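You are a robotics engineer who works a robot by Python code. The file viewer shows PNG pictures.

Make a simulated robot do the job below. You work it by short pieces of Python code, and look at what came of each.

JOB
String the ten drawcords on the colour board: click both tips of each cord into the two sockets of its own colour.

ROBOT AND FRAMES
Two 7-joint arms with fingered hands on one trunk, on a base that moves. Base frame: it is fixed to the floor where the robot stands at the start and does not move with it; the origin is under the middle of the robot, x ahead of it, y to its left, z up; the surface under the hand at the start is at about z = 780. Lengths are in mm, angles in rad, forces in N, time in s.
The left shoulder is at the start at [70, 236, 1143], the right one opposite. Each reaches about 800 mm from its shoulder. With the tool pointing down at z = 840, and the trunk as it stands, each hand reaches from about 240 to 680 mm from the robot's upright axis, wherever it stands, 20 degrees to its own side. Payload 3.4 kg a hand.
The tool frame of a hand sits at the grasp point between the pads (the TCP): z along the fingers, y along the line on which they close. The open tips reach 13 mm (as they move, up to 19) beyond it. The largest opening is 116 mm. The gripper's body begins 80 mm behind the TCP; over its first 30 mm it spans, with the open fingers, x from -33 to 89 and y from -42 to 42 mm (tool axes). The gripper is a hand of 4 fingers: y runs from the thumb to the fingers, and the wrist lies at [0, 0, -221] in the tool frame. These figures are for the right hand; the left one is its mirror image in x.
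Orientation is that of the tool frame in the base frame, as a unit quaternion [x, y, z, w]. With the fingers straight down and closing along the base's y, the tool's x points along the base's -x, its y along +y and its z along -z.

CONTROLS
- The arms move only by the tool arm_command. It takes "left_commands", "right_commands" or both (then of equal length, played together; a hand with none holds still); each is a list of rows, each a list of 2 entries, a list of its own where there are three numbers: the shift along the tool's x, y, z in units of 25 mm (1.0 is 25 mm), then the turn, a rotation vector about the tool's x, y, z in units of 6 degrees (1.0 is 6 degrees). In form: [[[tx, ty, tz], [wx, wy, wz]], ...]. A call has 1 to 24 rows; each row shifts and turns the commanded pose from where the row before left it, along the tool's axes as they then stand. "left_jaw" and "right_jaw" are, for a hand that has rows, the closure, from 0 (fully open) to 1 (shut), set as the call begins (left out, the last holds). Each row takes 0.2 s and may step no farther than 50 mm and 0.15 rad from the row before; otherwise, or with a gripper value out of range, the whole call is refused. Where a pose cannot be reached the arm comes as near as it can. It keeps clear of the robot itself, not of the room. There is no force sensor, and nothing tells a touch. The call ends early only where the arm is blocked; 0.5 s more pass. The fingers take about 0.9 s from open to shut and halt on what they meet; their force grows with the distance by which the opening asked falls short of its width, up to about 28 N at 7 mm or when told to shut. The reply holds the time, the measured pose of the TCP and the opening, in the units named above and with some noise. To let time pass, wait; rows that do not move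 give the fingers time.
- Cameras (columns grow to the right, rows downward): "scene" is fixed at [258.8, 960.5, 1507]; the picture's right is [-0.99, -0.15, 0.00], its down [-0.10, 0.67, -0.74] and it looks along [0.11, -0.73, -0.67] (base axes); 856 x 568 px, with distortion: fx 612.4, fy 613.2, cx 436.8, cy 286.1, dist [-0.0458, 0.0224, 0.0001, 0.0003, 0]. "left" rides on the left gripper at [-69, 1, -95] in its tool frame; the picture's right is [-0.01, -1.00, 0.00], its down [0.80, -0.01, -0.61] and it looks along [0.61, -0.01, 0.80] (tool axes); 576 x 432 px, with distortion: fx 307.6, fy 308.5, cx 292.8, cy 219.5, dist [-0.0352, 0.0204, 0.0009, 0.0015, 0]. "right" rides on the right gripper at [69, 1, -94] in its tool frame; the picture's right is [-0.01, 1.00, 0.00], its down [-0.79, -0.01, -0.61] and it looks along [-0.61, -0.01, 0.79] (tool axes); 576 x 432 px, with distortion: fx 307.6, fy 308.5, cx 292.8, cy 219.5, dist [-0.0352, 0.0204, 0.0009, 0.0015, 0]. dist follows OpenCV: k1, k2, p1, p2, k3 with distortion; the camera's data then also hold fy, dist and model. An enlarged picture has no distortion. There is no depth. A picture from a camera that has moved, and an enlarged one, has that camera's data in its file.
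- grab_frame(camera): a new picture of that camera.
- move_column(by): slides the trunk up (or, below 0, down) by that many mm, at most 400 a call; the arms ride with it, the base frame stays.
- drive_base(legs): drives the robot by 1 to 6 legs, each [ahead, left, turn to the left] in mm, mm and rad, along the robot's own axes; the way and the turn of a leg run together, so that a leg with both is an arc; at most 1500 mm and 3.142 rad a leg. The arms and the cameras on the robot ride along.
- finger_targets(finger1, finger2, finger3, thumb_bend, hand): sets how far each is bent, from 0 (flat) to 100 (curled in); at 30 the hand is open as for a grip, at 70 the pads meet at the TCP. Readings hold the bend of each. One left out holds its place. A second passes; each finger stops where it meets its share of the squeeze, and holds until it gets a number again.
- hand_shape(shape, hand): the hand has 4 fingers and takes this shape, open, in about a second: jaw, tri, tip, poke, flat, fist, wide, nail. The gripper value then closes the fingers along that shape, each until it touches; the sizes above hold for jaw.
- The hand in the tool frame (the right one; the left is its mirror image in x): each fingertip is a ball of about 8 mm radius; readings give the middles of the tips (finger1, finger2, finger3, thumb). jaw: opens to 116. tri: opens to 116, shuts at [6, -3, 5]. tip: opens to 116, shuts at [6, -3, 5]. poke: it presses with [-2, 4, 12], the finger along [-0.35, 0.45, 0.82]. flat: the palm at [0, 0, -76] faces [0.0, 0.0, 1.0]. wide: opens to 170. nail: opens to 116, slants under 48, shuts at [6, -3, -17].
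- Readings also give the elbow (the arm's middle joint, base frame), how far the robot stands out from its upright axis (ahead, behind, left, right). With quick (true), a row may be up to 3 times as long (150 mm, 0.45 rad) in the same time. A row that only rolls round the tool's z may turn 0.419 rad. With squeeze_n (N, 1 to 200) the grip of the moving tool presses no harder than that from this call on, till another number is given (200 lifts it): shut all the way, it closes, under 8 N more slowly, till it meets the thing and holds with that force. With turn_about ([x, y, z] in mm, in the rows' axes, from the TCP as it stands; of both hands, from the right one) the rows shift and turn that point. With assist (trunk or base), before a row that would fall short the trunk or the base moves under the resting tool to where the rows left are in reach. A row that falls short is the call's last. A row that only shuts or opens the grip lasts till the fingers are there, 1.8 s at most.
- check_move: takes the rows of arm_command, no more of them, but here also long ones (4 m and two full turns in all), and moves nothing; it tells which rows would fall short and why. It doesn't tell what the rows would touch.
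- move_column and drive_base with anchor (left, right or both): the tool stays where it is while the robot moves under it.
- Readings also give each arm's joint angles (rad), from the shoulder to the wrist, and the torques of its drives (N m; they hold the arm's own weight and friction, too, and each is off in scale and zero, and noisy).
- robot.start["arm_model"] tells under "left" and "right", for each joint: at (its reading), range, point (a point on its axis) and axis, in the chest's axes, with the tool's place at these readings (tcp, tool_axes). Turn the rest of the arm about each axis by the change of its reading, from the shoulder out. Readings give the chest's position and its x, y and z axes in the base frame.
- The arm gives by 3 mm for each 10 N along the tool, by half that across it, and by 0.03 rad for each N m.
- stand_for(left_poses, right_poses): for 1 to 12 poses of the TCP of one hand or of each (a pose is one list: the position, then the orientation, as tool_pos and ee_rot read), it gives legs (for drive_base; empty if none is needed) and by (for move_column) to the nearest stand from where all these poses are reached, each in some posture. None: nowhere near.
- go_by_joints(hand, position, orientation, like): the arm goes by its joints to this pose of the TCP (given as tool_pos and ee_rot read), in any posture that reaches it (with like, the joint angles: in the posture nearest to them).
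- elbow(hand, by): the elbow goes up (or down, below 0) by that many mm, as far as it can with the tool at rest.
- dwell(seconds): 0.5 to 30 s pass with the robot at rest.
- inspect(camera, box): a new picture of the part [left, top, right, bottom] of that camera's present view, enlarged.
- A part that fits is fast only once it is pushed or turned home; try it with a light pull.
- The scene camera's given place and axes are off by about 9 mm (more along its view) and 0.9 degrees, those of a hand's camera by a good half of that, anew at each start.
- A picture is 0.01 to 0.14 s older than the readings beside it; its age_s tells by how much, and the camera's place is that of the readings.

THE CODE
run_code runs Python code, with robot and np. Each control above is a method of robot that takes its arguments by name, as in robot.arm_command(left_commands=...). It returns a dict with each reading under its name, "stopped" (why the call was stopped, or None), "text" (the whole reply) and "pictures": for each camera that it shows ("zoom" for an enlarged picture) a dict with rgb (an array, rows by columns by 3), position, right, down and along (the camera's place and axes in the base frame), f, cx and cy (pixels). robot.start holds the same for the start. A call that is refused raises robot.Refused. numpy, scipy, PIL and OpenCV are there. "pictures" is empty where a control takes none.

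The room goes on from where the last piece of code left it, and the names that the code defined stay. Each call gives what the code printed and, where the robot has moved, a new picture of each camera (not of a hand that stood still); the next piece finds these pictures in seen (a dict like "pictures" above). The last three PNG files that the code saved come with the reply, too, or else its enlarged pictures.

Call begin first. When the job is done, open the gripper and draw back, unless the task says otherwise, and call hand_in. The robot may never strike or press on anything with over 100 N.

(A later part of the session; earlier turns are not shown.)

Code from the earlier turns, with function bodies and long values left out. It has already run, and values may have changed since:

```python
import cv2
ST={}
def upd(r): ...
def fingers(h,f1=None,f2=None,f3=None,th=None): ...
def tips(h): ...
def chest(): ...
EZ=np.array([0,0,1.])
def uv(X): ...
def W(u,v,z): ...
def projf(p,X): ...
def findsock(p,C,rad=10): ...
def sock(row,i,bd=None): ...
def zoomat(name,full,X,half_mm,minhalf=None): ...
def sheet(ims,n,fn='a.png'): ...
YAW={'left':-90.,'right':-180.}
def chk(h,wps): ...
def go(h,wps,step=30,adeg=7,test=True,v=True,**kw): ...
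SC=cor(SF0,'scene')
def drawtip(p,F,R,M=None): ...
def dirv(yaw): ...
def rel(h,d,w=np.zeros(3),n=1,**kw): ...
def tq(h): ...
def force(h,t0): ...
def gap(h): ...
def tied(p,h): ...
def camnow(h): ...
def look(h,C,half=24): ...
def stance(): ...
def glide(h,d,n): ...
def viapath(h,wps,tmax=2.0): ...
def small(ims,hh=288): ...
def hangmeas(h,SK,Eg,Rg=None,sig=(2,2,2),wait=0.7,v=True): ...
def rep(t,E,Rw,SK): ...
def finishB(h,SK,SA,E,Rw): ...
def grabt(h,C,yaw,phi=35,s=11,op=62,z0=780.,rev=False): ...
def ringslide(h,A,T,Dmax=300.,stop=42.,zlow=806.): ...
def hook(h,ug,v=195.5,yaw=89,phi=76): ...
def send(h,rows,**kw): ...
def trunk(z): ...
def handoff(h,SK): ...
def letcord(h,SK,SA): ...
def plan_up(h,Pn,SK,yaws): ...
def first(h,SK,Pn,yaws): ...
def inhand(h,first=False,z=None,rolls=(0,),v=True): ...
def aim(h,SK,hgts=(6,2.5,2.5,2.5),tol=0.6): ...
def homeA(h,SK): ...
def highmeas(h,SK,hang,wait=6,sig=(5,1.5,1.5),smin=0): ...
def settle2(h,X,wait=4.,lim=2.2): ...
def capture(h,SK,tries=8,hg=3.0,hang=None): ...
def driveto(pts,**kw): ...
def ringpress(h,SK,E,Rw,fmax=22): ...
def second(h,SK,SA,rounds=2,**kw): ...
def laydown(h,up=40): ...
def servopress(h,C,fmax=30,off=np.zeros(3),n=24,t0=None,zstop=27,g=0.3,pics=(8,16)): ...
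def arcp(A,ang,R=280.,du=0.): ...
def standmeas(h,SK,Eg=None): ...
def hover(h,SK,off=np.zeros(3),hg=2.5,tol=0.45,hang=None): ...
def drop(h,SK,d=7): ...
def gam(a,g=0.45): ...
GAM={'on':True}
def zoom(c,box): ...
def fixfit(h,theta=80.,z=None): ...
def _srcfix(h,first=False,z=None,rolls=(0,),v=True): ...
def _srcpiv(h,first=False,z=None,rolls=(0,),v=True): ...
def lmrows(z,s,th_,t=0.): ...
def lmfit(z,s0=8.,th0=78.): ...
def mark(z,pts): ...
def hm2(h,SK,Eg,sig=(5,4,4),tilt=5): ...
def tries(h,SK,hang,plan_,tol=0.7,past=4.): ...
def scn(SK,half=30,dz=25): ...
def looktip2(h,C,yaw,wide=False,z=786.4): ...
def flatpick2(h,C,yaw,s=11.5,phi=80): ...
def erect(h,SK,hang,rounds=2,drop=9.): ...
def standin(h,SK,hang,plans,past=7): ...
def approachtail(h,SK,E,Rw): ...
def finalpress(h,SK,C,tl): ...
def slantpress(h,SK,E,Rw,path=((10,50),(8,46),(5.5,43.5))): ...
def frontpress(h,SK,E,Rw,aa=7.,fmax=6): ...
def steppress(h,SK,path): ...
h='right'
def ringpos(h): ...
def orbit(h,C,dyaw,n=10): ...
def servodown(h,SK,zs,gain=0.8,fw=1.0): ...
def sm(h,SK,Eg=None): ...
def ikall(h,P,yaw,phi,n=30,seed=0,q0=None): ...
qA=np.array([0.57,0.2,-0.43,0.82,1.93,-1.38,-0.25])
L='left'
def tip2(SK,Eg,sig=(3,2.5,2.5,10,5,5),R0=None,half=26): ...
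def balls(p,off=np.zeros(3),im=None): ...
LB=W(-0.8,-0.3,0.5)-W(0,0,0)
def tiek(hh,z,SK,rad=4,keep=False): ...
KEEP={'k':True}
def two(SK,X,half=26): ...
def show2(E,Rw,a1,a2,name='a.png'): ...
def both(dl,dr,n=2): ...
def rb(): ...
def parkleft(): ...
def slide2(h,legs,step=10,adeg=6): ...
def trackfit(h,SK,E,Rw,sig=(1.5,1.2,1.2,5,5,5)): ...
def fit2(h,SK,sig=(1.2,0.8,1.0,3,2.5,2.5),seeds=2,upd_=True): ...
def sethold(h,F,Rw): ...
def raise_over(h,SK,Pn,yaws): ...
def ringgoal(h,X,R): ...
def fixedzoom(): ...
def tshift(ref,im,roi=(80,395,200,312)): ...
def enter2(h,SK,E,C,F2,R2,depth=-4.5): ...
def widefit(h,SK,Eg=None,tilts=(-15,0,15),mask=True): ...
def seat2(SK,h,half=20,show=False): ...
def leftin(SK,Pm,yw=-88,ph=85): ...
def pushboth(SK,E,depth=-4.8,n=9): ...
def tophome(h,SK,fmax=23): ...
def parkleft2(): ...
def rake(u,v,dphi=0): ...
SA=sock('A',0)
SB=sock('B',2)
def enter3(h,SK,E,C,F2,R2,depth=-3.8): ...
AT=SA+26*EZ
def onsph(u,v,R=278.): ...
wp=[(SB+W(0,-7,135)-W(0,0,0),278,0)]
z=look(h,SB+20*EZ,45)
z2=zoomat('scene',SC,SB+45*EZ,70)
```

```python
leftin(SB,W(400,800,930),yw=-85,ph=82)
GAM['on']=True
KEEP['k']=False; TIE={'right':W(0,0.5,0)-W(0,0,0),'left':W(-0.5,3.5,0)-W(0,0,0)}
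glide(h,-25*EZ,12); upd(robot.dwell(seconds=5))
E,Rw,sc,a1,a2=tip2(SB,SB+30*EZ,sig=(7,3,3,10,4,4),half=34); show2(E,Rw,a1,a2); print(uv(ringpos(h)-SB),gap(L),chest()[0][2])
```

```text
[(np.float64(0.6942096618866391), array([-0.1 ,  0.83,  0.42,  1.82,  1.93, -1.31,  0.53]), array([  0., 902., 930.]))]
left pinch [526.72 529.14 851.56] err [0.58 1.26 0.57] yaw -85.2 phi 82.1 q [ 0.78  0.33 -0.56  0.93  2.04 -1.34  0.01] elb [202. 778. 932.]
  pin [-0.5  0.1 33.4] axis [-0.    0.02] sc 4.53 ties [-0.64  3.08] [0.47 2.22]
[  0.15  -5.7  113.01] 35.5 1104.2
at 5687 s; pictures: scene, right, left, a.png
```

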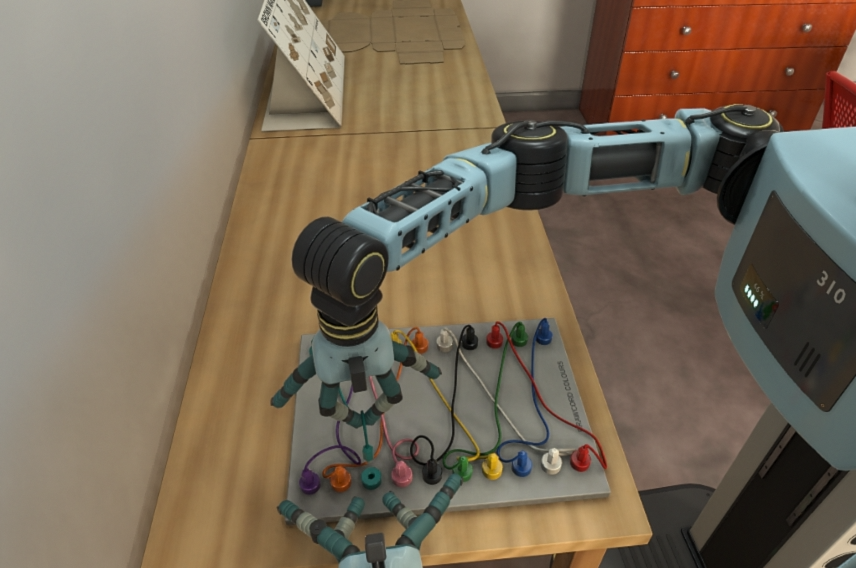

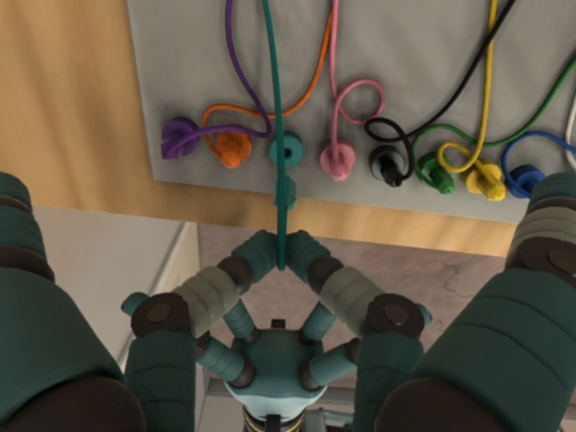

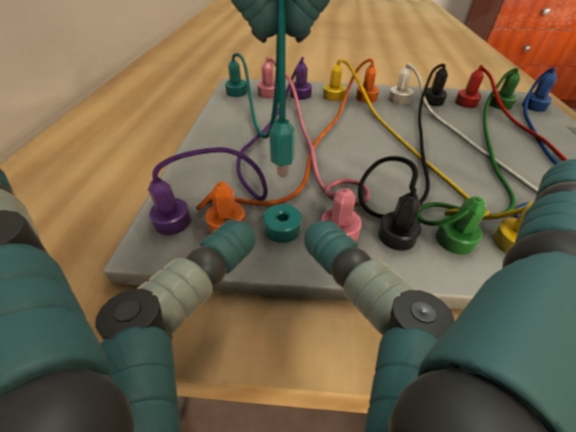

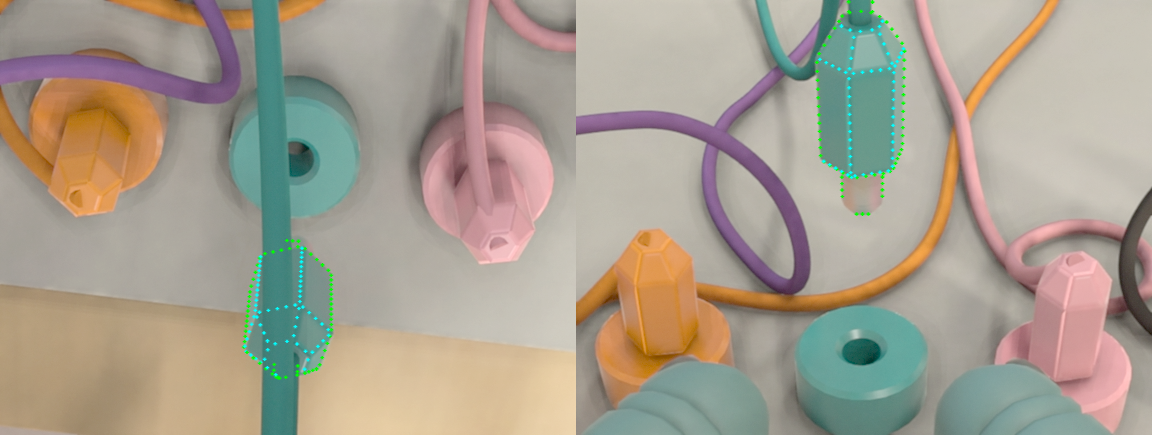

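```python
glide(h,-10*EZ,10); upd(robot.dwell(seconds=4))
E,Rw,sc,a1,a2=tip2(SB,SB+23*EZ)
G=E-23*Rw[:,0]
glide(L,G-22*dirv(YAW[L])-(ringpos(L)+LB),10); glide(L,G-(ringpos(L)+LB),8); upd(robot.dwell(seconds=2))
E,Rw,sc,a1,a2=tip2(SB,E); print(uv(ringpos(L)+LB-SB),uv(E-23*Rw[:,0]-SB))
F=E-10*Rw[:,0]
sheet([balls(a1,LB,im=drawtip(a1,F,Rw)),balls(a2,LB,im=drawtip(a2,F,Rw))],2,'a.png')
```

```text
pin [-1.1  0.3 23.1] axis [-0.    0.02] sc 4.54 ties [-0.39  1.71] [0.47 2.22]
  pin [-1.2 -0.5 21.9] axis [-0. -0.] sc 4.86 ties [-0.35  1.54] [0.26 2.44]
[ 0.07 -2.41 45.34] [-1.18 -0.53 44.9 ]
at 5700 s; pictures: scene, right, left, a.png
```

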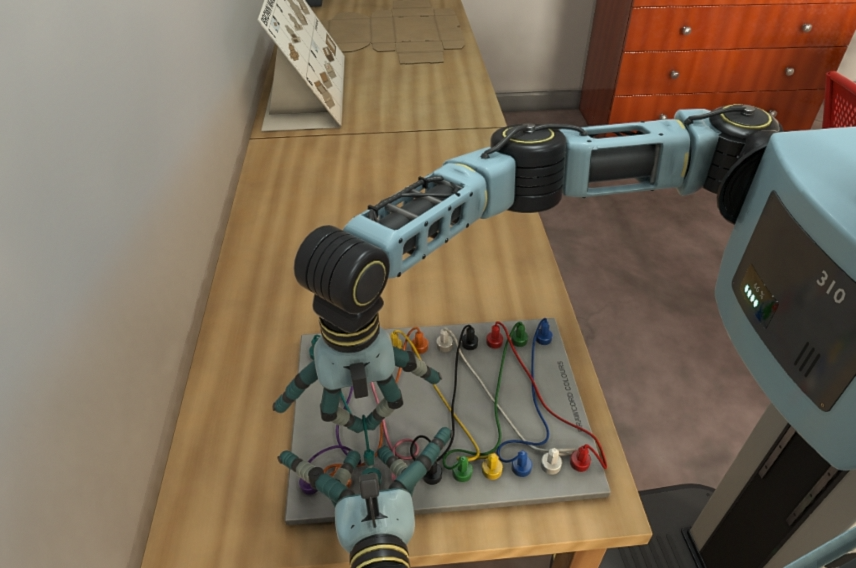

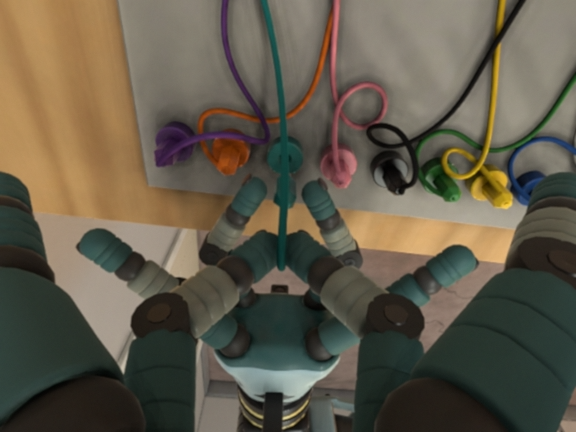

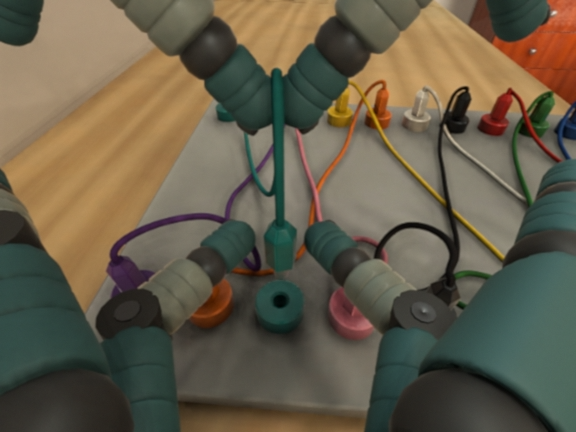

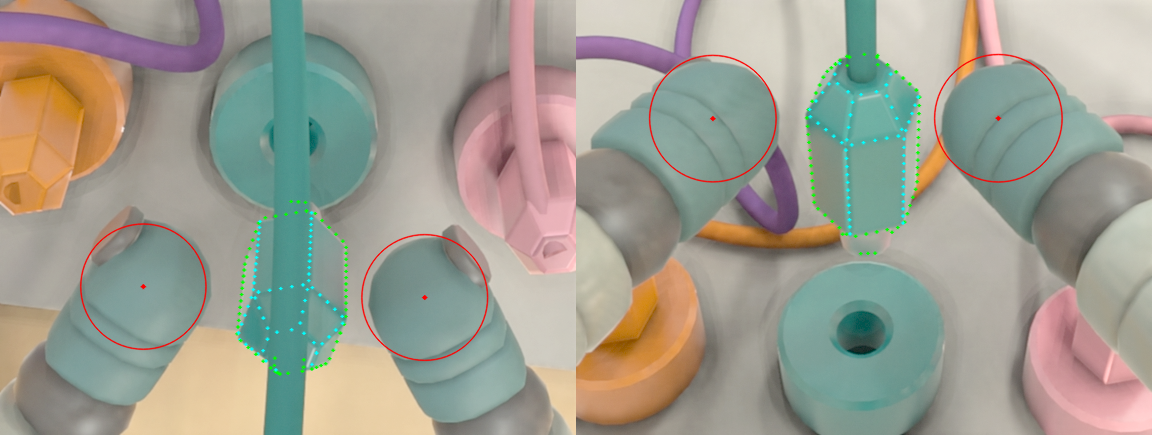

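```python
glide(L,W(-0.5,1.3,0)-W(0,0,0),4)
fingers(L,f2=66,f3=66); fingers(L,f2=72,f3=72); fingers(L,f2=74,f3=74); print(gap(L),tips(L)[1:3].ravel())
E,Rw,sc,a1,a2=tip2(SB,E,sig=(2,2,2,10,6,6)); print(uv(ringpos(L)+LB-SB),uv(E-23*Rw[:,0]-SB))
if gap(L)>22:
    glide(h,-2.5*EZ,4); upd(robot.move_column(by=-15)); E=E-15*EZ; KEEP['k']=True
    for k in range(5):
        E,Rw,sc,a1,a2=tip2(SB,E,sig=(1.5,1.5,1.5,10,4,4),half=20); e=E-(SB+1.5*EZ)
        if np.linalg.norm(e[:2])<0.7 and abs(e[2])<1.3 or k==4: break
        both(-0.7*e,-0.7*e,4); E=E-0.7*e
show2(E,Rw,a1,a2); print(gap(L),uv(ringpos(L)+LB-SB),uv(ringpos(h)-SB))
```

```text
22.8 [ 19.3  10.5   5.4  18.9 -12.3   5. ]
  pin [-0.9 -0.2 22.1] axis [0.01 0.02] sc 4.32 ties [-0.35  1.54] [-0.1   4.08]
[-1.86  0.47 46.17] [-1.02 -0.76 45.1 ]
  pin [-1.1 -0.3  6.5] axis [0.01 0.01] sc 4.18 ties [-0.66  1.49] [-0.74  3.36]
  pin [-0.5 -1.3  4.5] axis [ 0.   -0.01] sc 3.77 ties [0.62 0.67] [-0.42  3.72]
  pin [0.2 1.2 1. ] axis [0.   0.01] sc 4.06 ties [-0.65  2.78] [-0.76  2.56]
  pin [0.4 0.3 0.3] axis [ 0.   -0.01] sc 3.96 ties [-1.1   1.85] [-0.54  2.76]
22.8 [-0.88 -0.23 23.88] [ 0.63 -5.82 80.42]
at 5709 s; pictures: scene, right, left, a.png
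```

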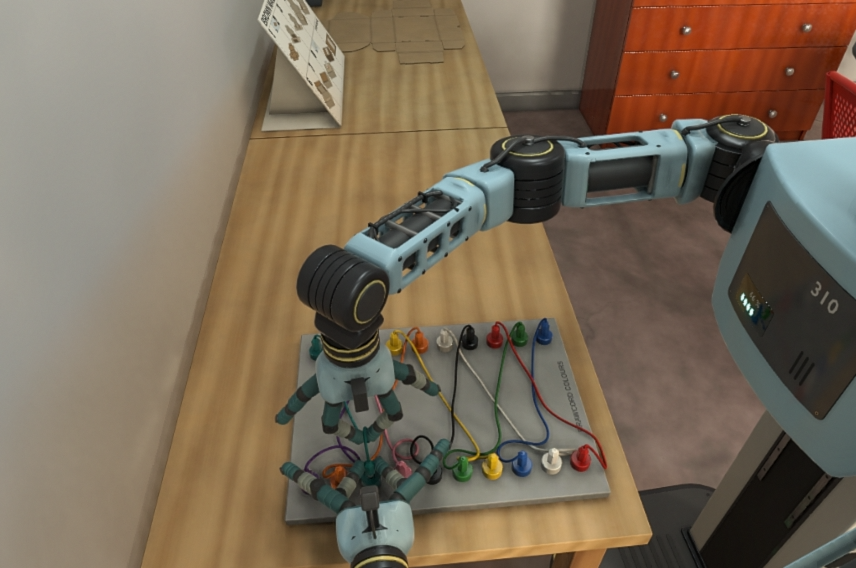

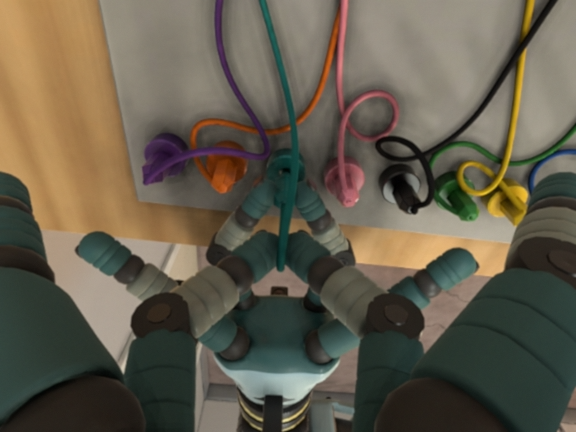

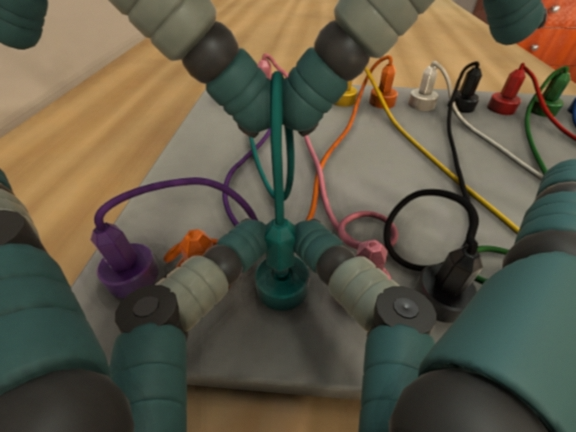

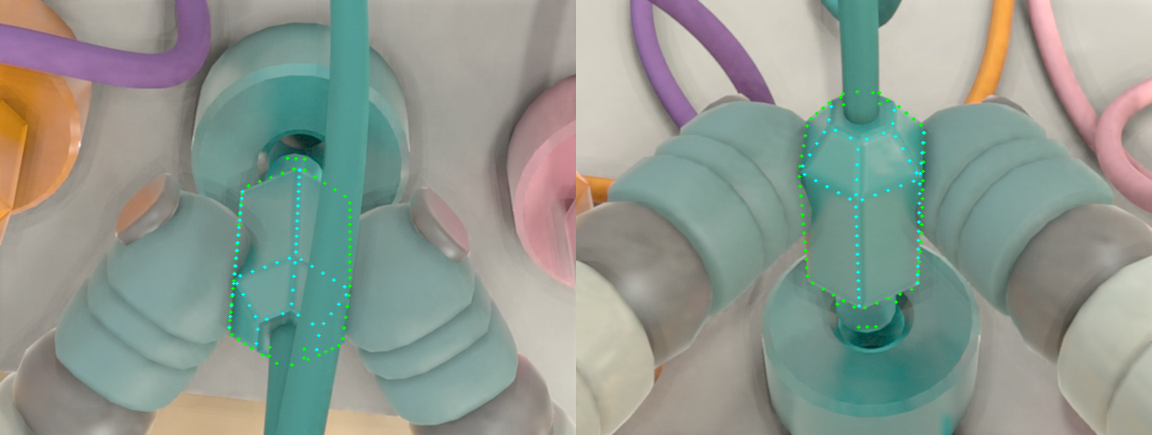

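```python
E,Rw,t0=pushboth(SB,E,depth=-6.5,n=10)
```

```text
pin [-0.1  0.4 -0.6] axis [0.   0.03] sc 4.14 ties [-0.19  1.21] [-1.15  3.49]
   pinch [-2.  -0.1 23.1] f [-1.  1. -0.] gap 22.8
  pin [-0.   0.1 -1. ] axis [-0.    0.03] sc 4.06 ties [-0.56  1.81] [0.01 2.03]
   pinch [-0.7 -1.6 23. ] f [ 1. -1. -1.] gap 22.8
  pin [ 0.   0.1 -1.8] axis [0.   0.03] sc 4.19 ties [-0.6  1.4] [-0.64  1.96]
   pinch [-1.4 -1.5 22.5] f [-2.  2. -1.] gap 22.8
  pin [-0.  -0.4 -2.8] axis [-0.   -0.01] sc 4.06 ties [-0.86  2.09] [-0.67  3.92]
   pinch [-1.1 -1.  18.9] f [-1.  1. -2.] gap 22.8
  pin [-0.6 -0.3 -3.5] axis [-0.02 -0.04] sc 3.46 ties [-0.09  0.67] [-1.51  3.75]
   pinch [-1.8 -0.1 18.3] f [ 0. -0. -3.] gap 22.8
  pin [-0.1 -0.9 -5.5] axis [-0.02  0.03] sc 4.08 ties [1.24 1.13] [0.12 3.1 ]
   pinch [-0.3 -0.5 19.1] f [ 1.  0. -4.] gap 22.8
  pin [-0.3 -0.2 -5.5] axis [-0.01  0.04] sc 3.93 ties [1.44 2.6 ] [-0.05  3.05]
   pinch [-0.9 -0.9 18. ] f [ 0.  0. -5.] gap 22.8
  pin [-0.3  0.1 -5.9] axis [-0.02  0.05] sc 4.25 ties [-0.77  1.36] [-1.03  2.63]
   pinch [-1.6 -1.9 16.8] f [-0.  1. -7.] gap 22.8
  pin [-0.1  0.1 -6.2] axis [-0.01  0.02] sc 4.41 ties [-0.62  0.34] [-0.36  3.05]
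   pinch [-0.8 -0.4 16.9] f [-0.  1. -8.] gap 22.8
  pin [ 0.1  0.1 -8.1] axis [-0.    0.01] sc 4.27 ties [-0.39 -0.04] [0.63 3.84]
   pinch [-0.   0.7 15. ] f [ 0.  0. -7.] gap 22.8
at 5717 s; pictures: scene, right, left, a.png
```

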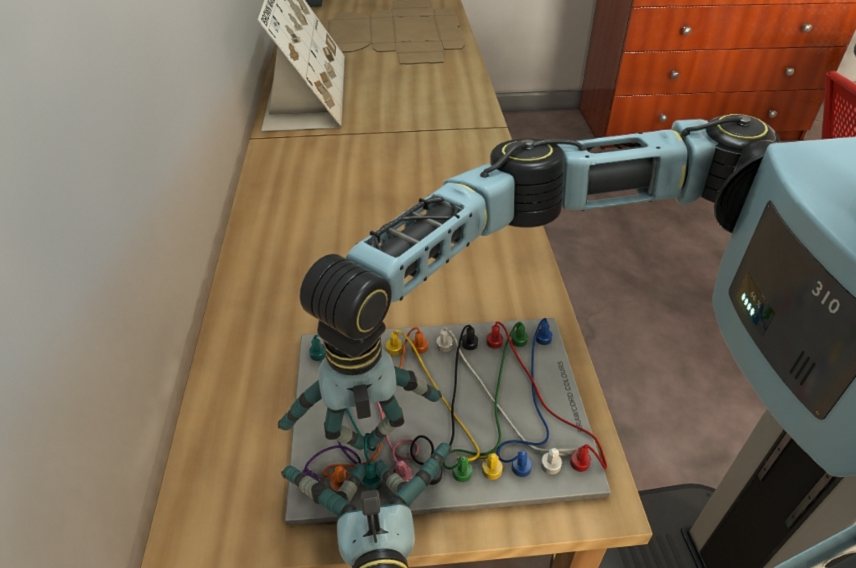

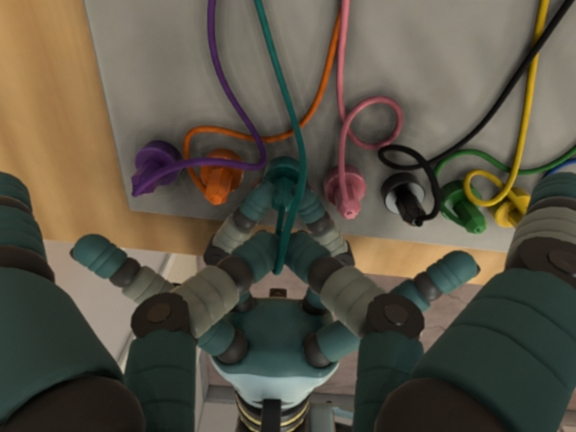

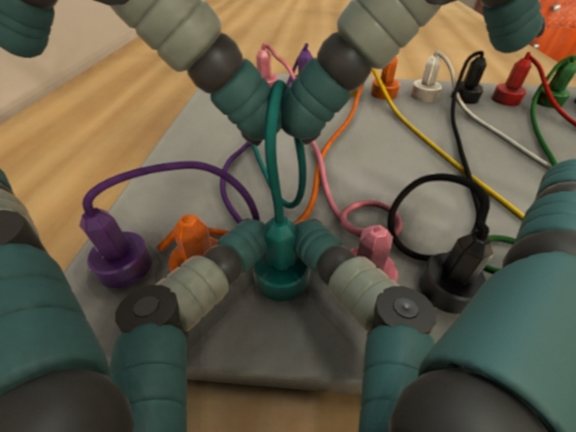

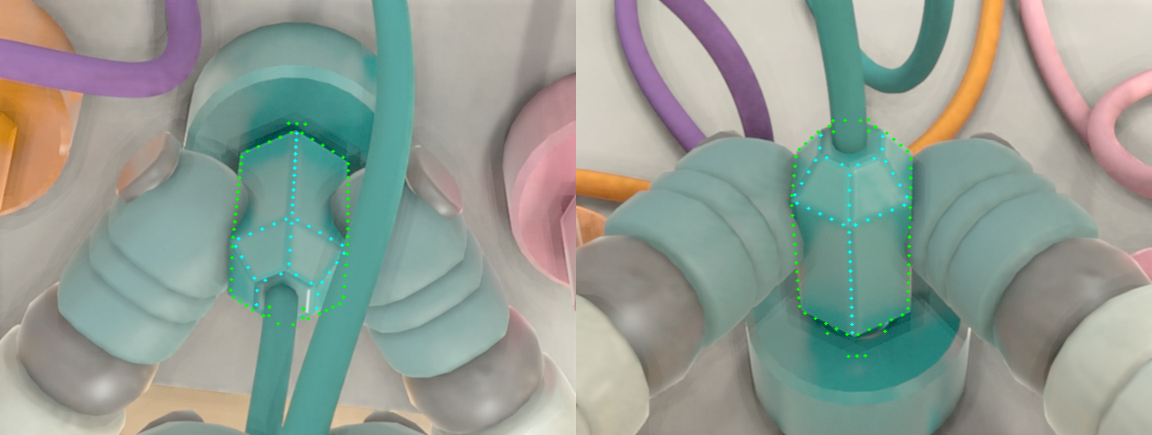

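```python
for k in range(3):
    both(-1.2*EZ,-1.2*EZ); f=force(L,t0); E,Rw,sc,a1,a2=tip2(SB,E-0.7*EZ,sig=(1.5,0.6,0.6,10,3,3),half=20); print(f,uv(ringpos(L)-SB))
    if -f[2]>11: break
glide(h,28*dirv(YAW[h])-10*EZ,8); fingers(h,f2=58,f3=58); upd(robot.dwell(seconds=0.5)); glide(h,25*EZ,6)
fingers(L,f2=64,f3=64); glide(L,-40*dirv(YAW[L])+10*EZ,8); glide(L,-25*dirv(YAW[L]),5)
i0=look(L,SB+12*EZ,24)['rgb']
i1=tophome(h,SB); i3=look(L,SB+12*EZ,24)['rgb']
E,Rw,sc,a1,a2=tip2(SB,SB-9.7*EZ,sig=(1.2,0.5,0.5,10,2,2),half=20)
sheet([i0,i1,i3],3,'a.png')
```

```text
pin [-0.3 -0.3 -9.7] axis [-0.02  0.01] sc 4.20 ties [-0.33  0.95] [0.39 3.8 ]
[-0.52  0.88 -5.95] [ 0.7  -0.36 11.98]
  pin [  0.    0.1 -10.1] axis [-0.01  0.03] sc 4.38 ties [-0.33  0.71] [0.37 3.01]
[ 0.32  0.16 -6.83] [ 0.76 -0.31 12.29]
  pin [  0.8  -0.8 -10.9] axis [ 0.07 -0.  ] sc 3.53 ties [1.25 1.65] [0.37 3.02]
[ 1.15 -0.27 -8.15] [ 0.68 -0.17 12.18]
[ 2.2  -1.16  0.  ]
[[ -0.6  -1.2  40.3   0.    0.    0.   12.4]
 [  0.3  -1.2  38.    0.4   0.3  -0.1  11.3]
 [ -0.9   1.2  37.4  -0.    0.3   0.1  11.3]
 [ -0.8   0.4  35.9   0.2  -0.1   0.2  11.3]
 [  0.5   0.5  35.2   0.3   0.4  -0.3  11.3]
 [  0.1  -0.4  35.    0.5   0.1  -1.2  11.7]
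 [  0.5  -0.5  33.8   0.7  -0.1  -2.4  11.7]
 [  0.5  -0.5  33.7   0.7  -0.1  -3.   11.7]
 [ -0.4   0.2  32.8   0.3  -0.4  -5.   11.6]
 [ -0.3   0.6  31.7   0.5  -0.6  -6.9  12.1]
 [  0.1   0.7  32.1   0.6  -0.4  -7.5  11.1]
 [ -0.3   1.6  33.3  -0.   -0.6  -9.7  11.2]
 [ -0.8  -1.1  32.1  -0.2  -0.7 -12.2  11.2]
 [ -0.5  -1.1  31.8   1.7   0.8 -15.3  11.2]
 [ -0.7  -0.8  31.9   2.2   1.1 -15.3  11.2]
 [  0.9  -0.5  31.6   4.6   1.8 -19.8  12.8]
 [  0.1   0.6  30.8   2.3   1.7 -21.5  12.3]
 [  0.4   0.6  30.9   2.5   1.6 -25.1  11.2]]
  pin [ 0.3  0.1 -8.6] axis [-0.06 -0.04] sc 3.89 ties [-0.36  1.18] [0.27 1.61]
at 5745 s; pictures: scene, right, left, a.png
```

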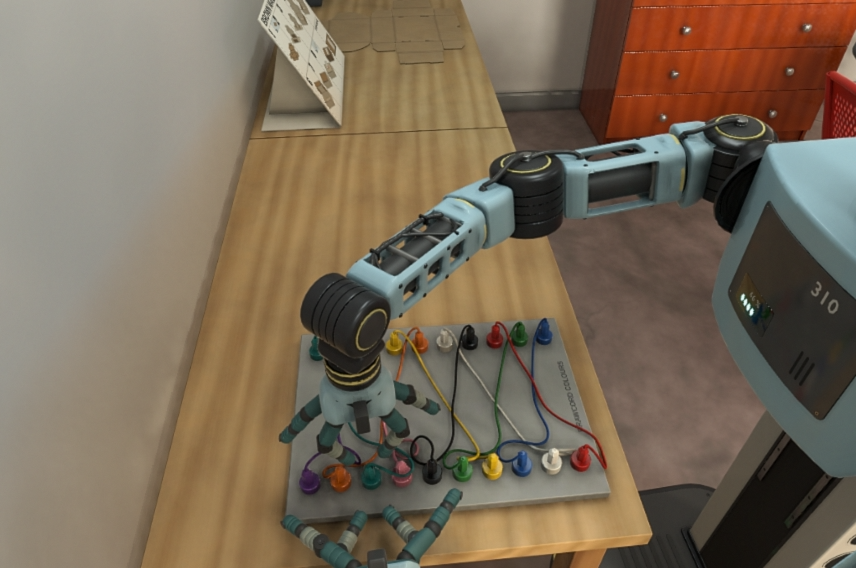

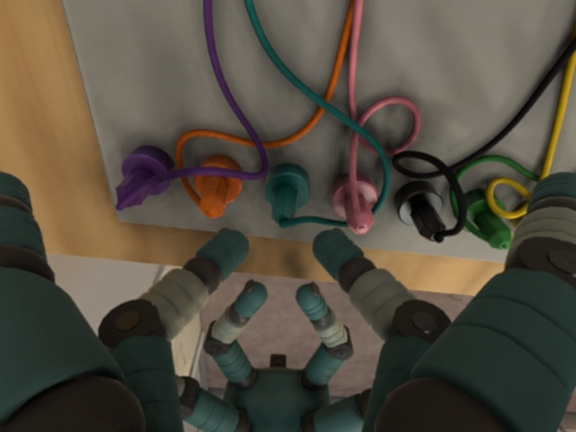

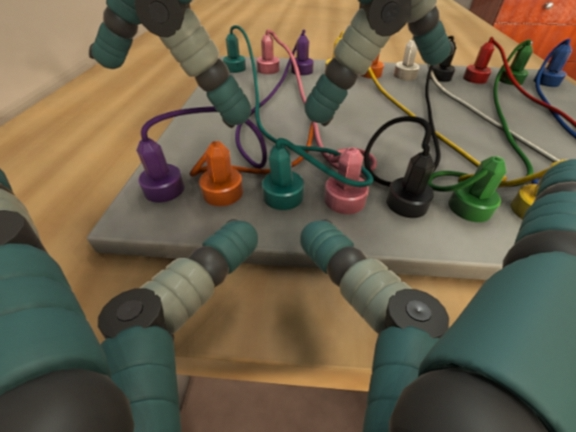

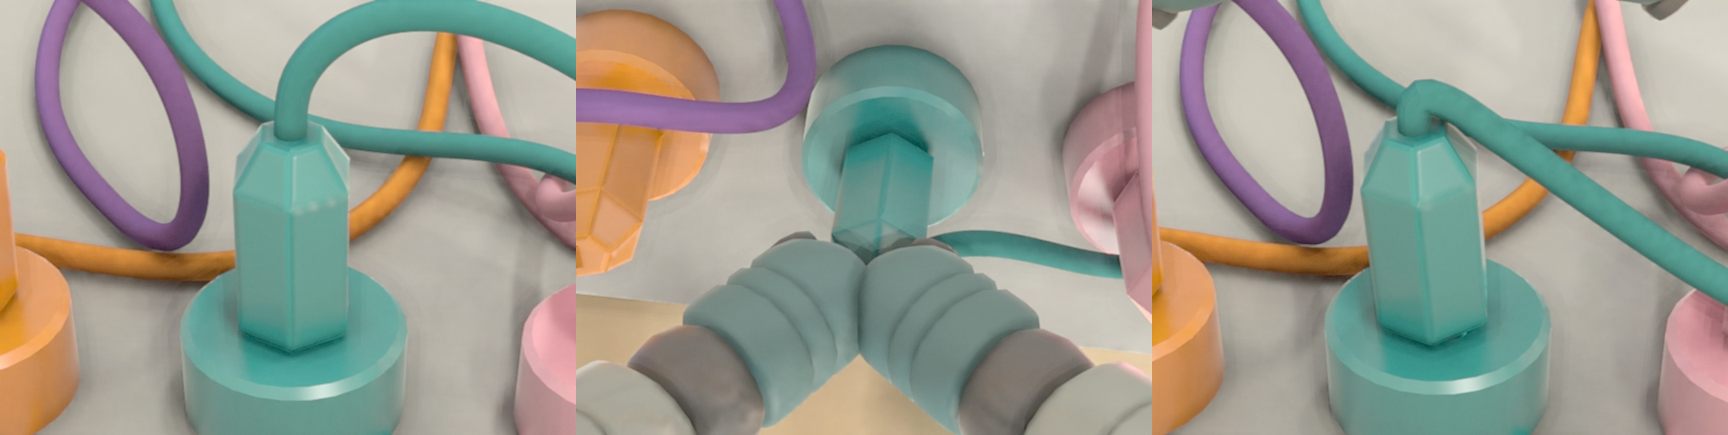

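```python
glide(h,35*EZ,6)
def leftgrip(SK,zz=14.):
    fingers(L,f2=64,f3=64); a=dirv(YAW[L])
    glide(L,SK-45*a+(zz+6)*EZ-(ringpos(L)+LB),8)
    z=look(L,SK+8*EZ,26); C,sc=findsock(z,SK+TIE['left'],3.5); off=(C-SK)-(W(-0.3,3.0,0)-W(0,0,0)); print(' tie',uv(C-SK))
    glide(L,SK+0.5*off-14*a+zz*EZ-(ringpos(L)+LB),6); glide(L,SK+0.5*off+zz*EZ-(ringpos(L)+LB),5)
    fingers(L,f2=72,f3=72); fingers(L,f2=74,f3=74); print(' gap %.1f'%gap(L),uv(ringpos(L)+LB-SK))
leftgrip(SB,14)
E,Rw,sc,a1,a2=tip2(SB,SB-9.7*EZ,sig=(1.0,0.4,0.4,10,2.5,2.5),half=20); t0=tq(L); ims=[a2['rgb']]
for k in range(4):
    glide(L,np.clip(18*Rw[:,0]*np.array([1,1,0]),-0.8,0.8)-1.0*EZ,2); f=force(L,t0); E,Rw,sc,a1,a2=tip2(SB,SB-9.9*EZ,sig=(1.0,0.4,0.4,10,2.5,2.5),half=20); print(f)
    if -f[2]>7: break
ims.append(a2['rgb'])
for k in range(10):
    rel(L,1.2*EZ); f=force(L,t0); E,Rw,sc,a1,a2=tip2(SB,SB-9.9*EZ,sig=(1.0,0.4,0.4,10,2.5,2.5),half=20); print(f,uv(ringpos(L)+LB-SB)[2])
    if f[2]>4.5 or (E-SB)[2]>-8.3: break
ims.append(a2['rgb']); sheet(ims,3,'a.png')
```

```text
tie [-0.41  3.33  0.  ]
 gap 23.7 [ 0.44 -1.16 14.69]
  pin [  0.3  -0.3 -10.3] axis [0.02 0.04] sc 4.51 ties [0.05 1.18] [0.42 1.98]
  pin [  0.1  -0.3 -10.3] axis [0.02 0.04] sc 4.43 ties [0.05 1.18] [0.55 2.1 ]
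[ 1.76  0.04 -1.51]
  pin [  0.2  -0.4 -10.3] axis [0.01 0.01] sc 4.46 ties [0.05 1.18] [-0.64  2.38]
[ 2.02  0.43 -3.8 ]
  pin [  0.3  -0.6 -10.4] axis [ 0.01 -0.  ] sc 4.34 ties [0.05 1.18] [-0.62  2.38]
[ 2.36  0.08 -4.34]
  pin [-1.1  1.1 -9. ] axis [-0.06  0.04] sc 3.23 ties [-0.2   0.19] [-0.36  2.32]
[ 3.95 -0.1  -5.86]
  pin [-0.1  0.3 -9.4] axis [-0.    0.01] sc 3.40 ties [ 0.9 -0.1] [0.7  2.19]
[ 1.77  1.53 -5.29] 13.74912502942641
  pin [ 0.   0.7 -9.2] axis [-0.    0.02] sc 3.60 ties [-0.18 -0.01] [0.85 2.31]
[ 1.49  1.65 -3.3 ] 13.938193833128253
  pin [ -0.7   0.7 -10.5] axis [-0.01  0.  ] sc 3.92 ties [-0.42  0.48] [0.51 2.28]
[ 1.77  1.59 -1.2 ] 14.142749143457081
  pin [  0.    0.1 -10.2] axis [-0.01 -0.03] sc 3.73 ties [-0.15  0.31] [0.51 2.28]
[1.89 2.26 1.52] 14.434049187378037
  pin [ 1.6  0.8 -8.9] axis [0.05 0.01] sc 3.81 ties [-0.15  0.31] [-0.34  3.47]
[1.96 2.46 4.76] 14.558003567511378
at 5757 s; pictures: scene, right, left, a.png
```

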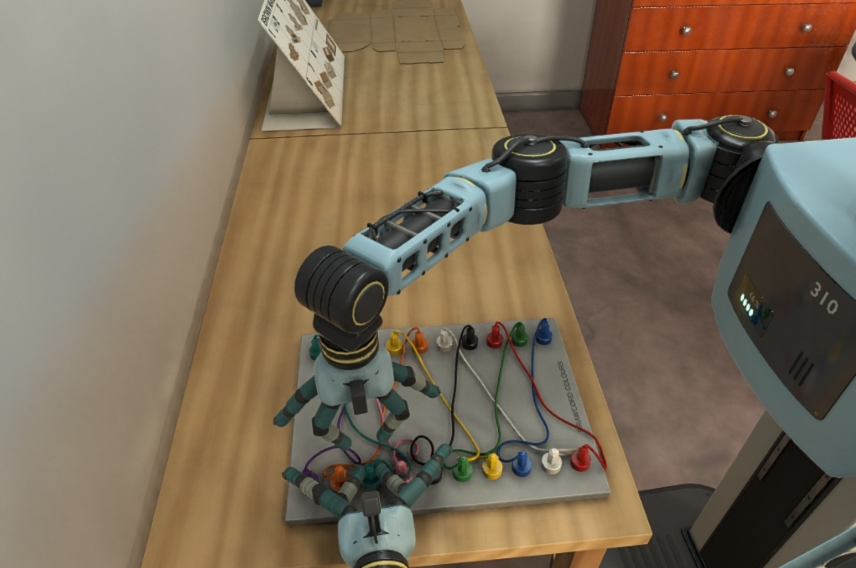

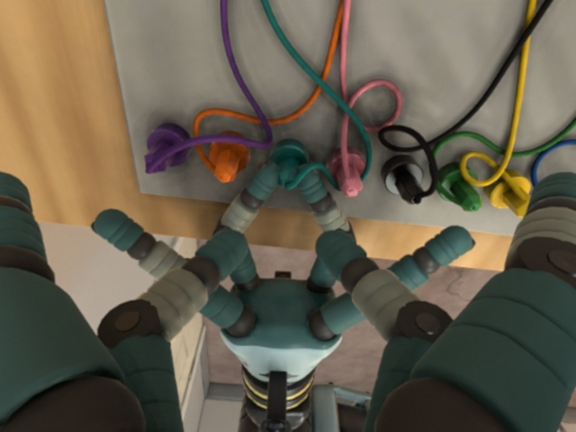

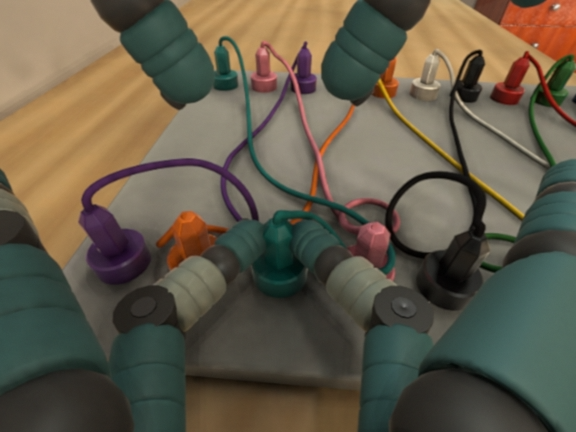

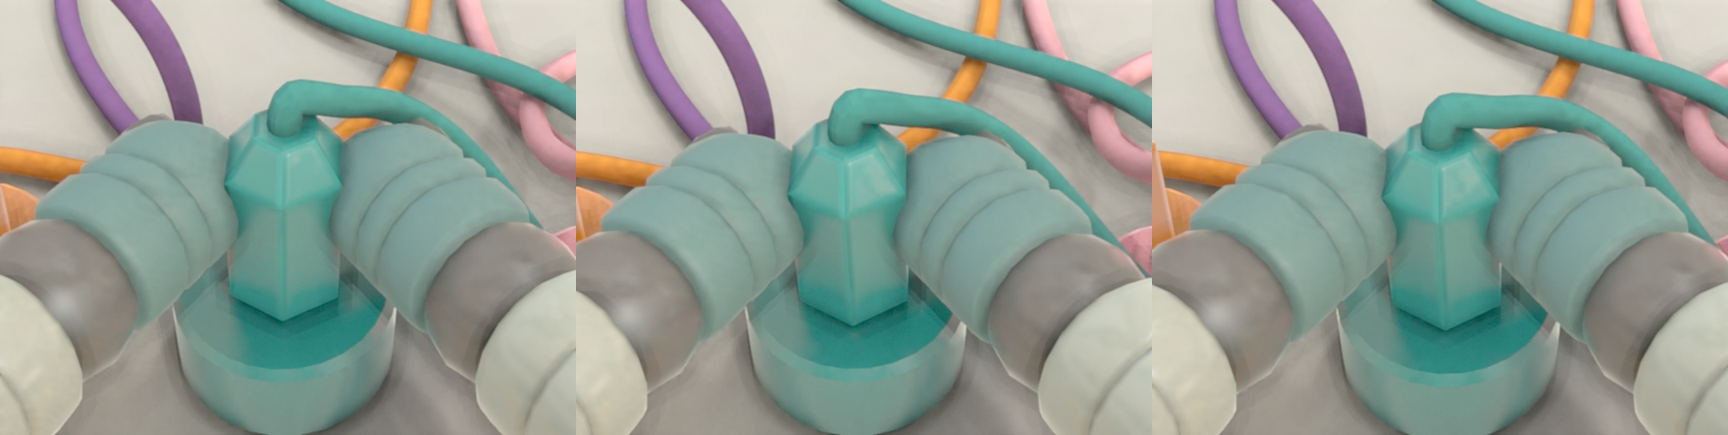

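```python
rel(L,-3.5*EZ,n=2); f=force(L,t0); print(f)
fingers(L,f2=64,f3=64); glide(L,-40*dirv(YAW[L])+8*EZ,8)
glide(h,50*EZ,6)
GAM['on']=True
def lowshots(hh,row,idx,half=17):
    return [look(hh,sock(row,i)+6*EZ,half)['rgb'] for i in idx]
go(L,[(W(500,560,840),-80,85),(W(505,640,800),-78,95)],step=20)
ims=lowshots(L,'B',range(0,5))
sheet([cv2.resize(i,(576,432)) for i in ims],3,'a.png')
```

```text
[3.07 0.43 0.16]
left pinch [507.06 641.02 800.98] err [2.06 1.02 0.98] yaw -77.8 phi 95.1 q [ 0.66  0.4  -0.35  0.69  2.21 -1.55 -0.28] elb [179. 800. 905.]
at 5765 s; pictures: scene, right, left, a.png
```

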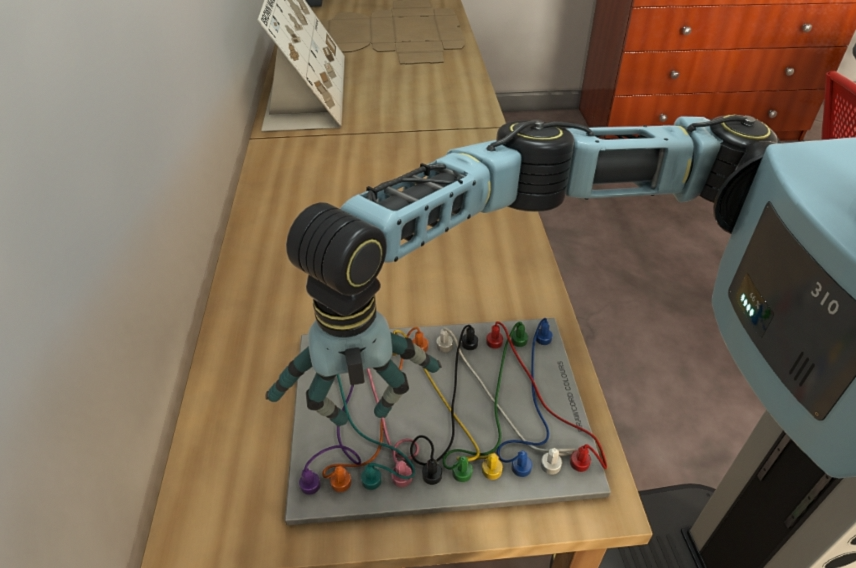

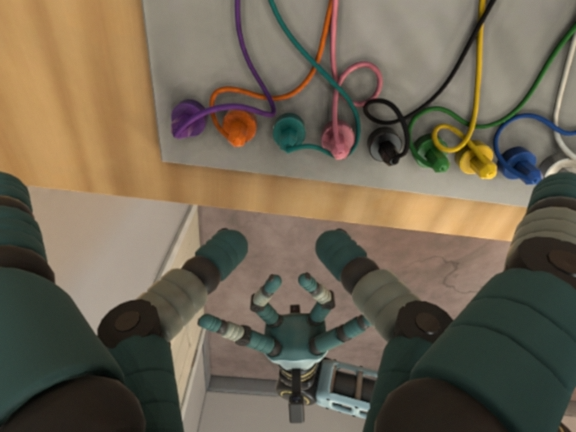

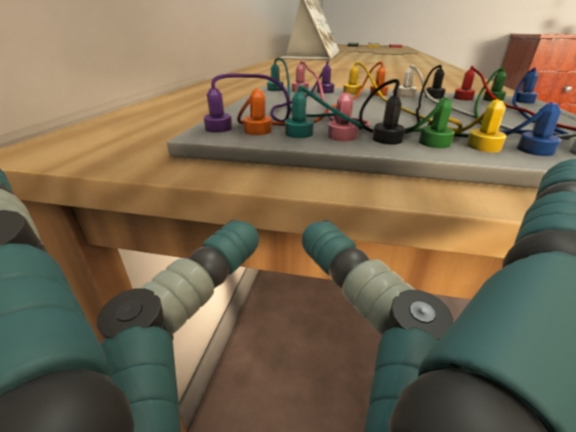

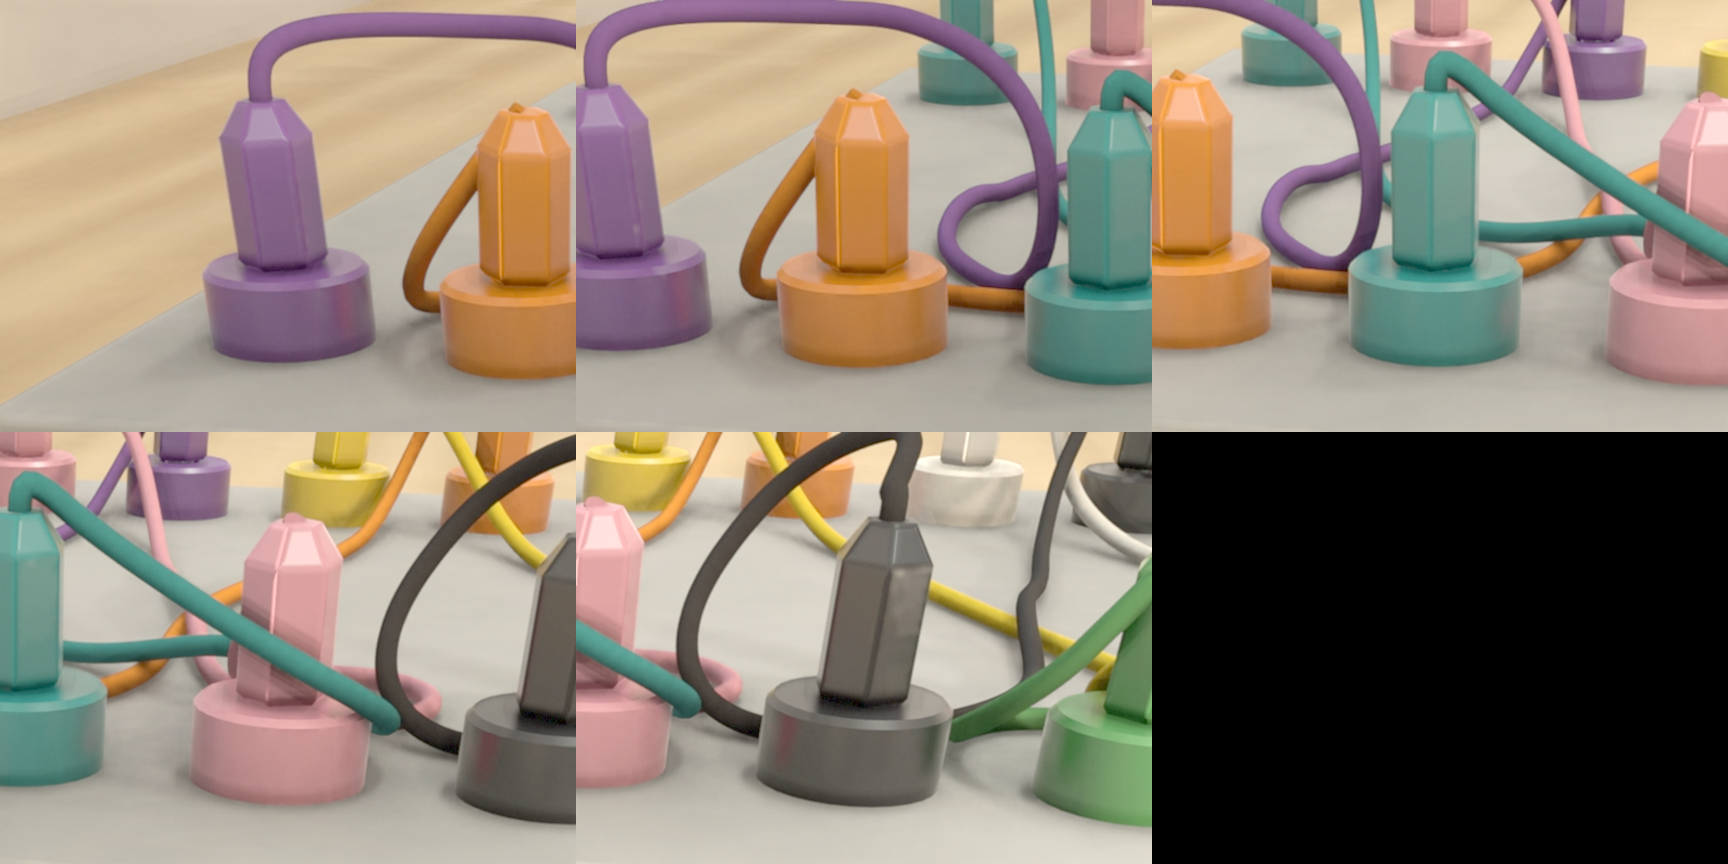

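```python
go(L,[(W(335,640,800),-88,95)],step=20)
ims=lowshots(L,'B',range(5,10))
sheet([cv2.resize(i,(576,432)) for i in ims],3,'a.png')
```

```text
left pinch [334.67 640.87 799.96] err [-0.33  0.87 -0.04] yaw -88.3 phi 95.0 q [ 0.04  0.68 -0.22  1.48  2.35 -1.51 -0.18] elb [ 29. 856. 877.]
at 5767 s; pictures: scene, left, a.png
```

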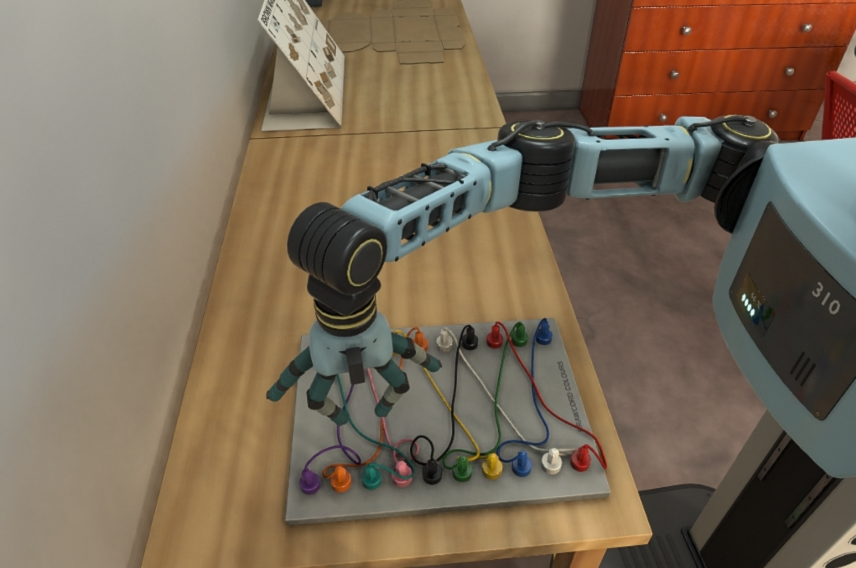

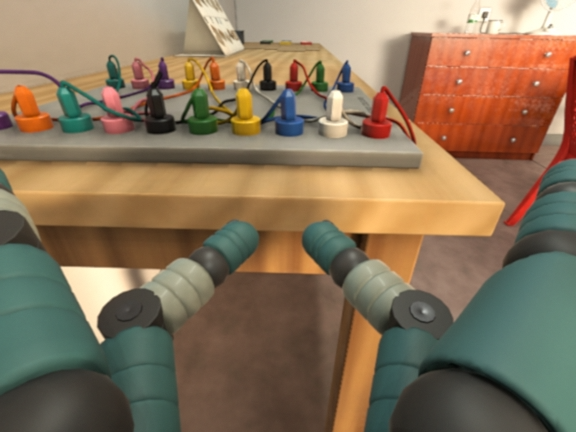

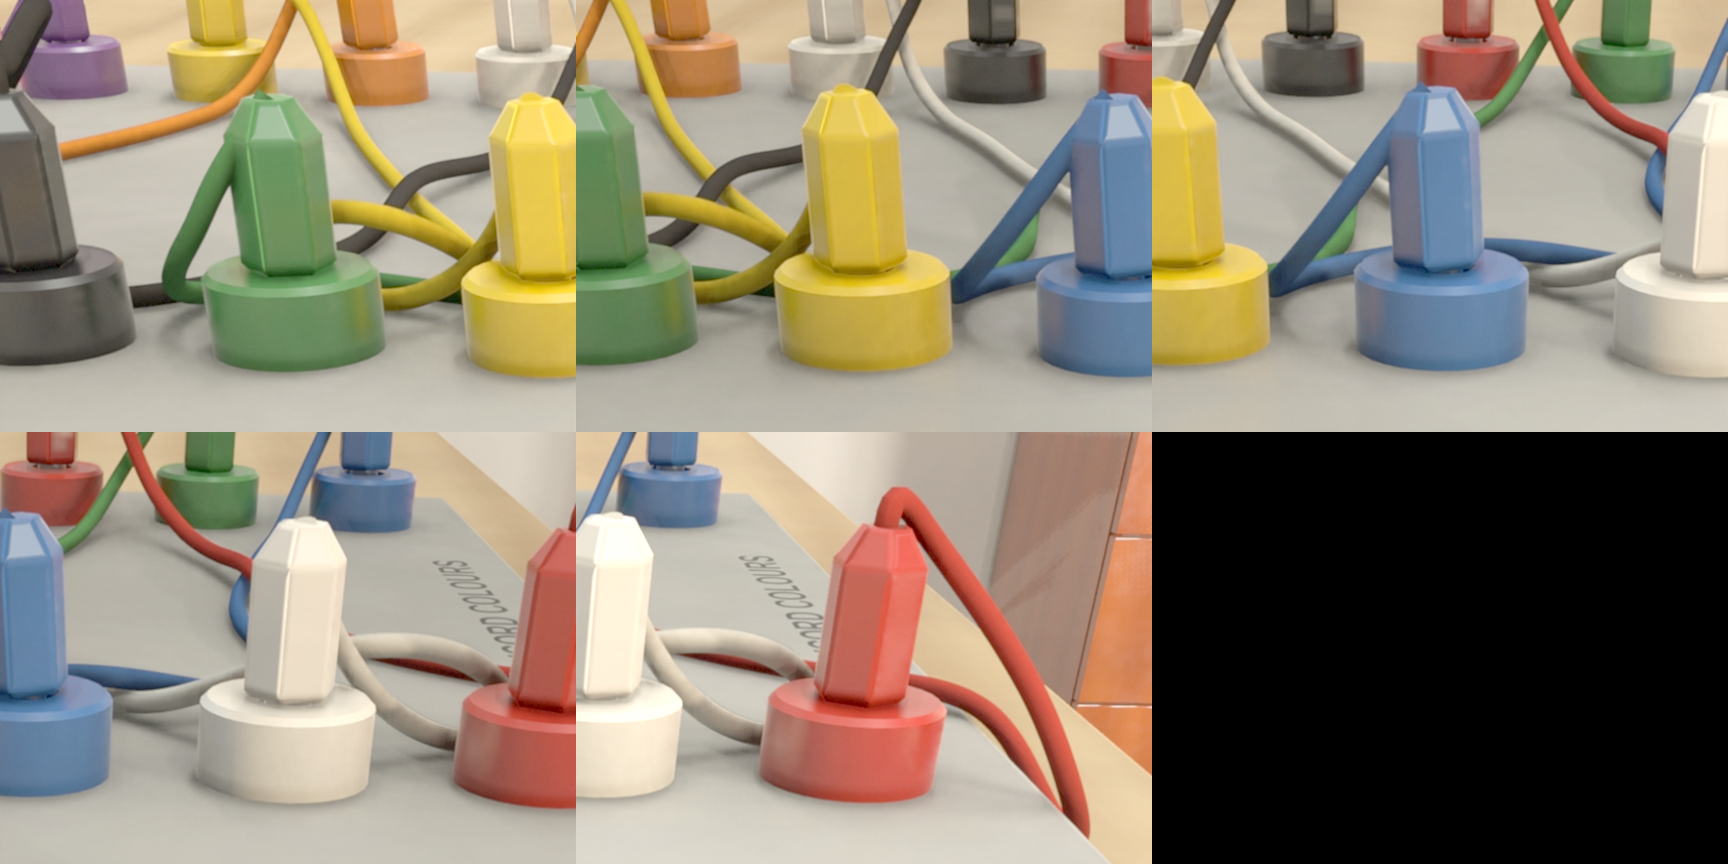

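```python
def lowcrop(hh,SK,half=15):
    full=camnow(hh); c=projf(full,SK+8*EZ); z=tied(zoom(hh,[np.clip(c[0],48,528)-48,np.clip(c[1],36,396)-36,np.clip(c[0],48,528)+48,np.clip(c[1],36,396)+36]),hh)
    c=projf(z,SK+8*EZ); ppm=z['f']/((SK-z['position'])@z['along'])
    return cv2.resize(cv2.getRectSubPix(z['rgb'],(int(2*half*ppm*1.05),int(2*half*ppm*1.5)),(float(c[0]),float(c[1]))),(336,480),interpolation=cv2.INTER_CUBIC)
go(L,[(W(400,590,850),-88,92)],step=20)
sheet([lowcrop(L,sock('A',i)) for i in range(10)],5,'a.png')
```

```text
left pinch [399.99 589.94 849.34] err [-0.01 -0.06 -0.66] yaw -87.9 phi 91.7 q [ 0.28  0.6  -0.32  1.5   2.25 -1.38  0.02] elb [ 86. 844. 875.]
at 5769 s; pictures: scene, left, a.png
```

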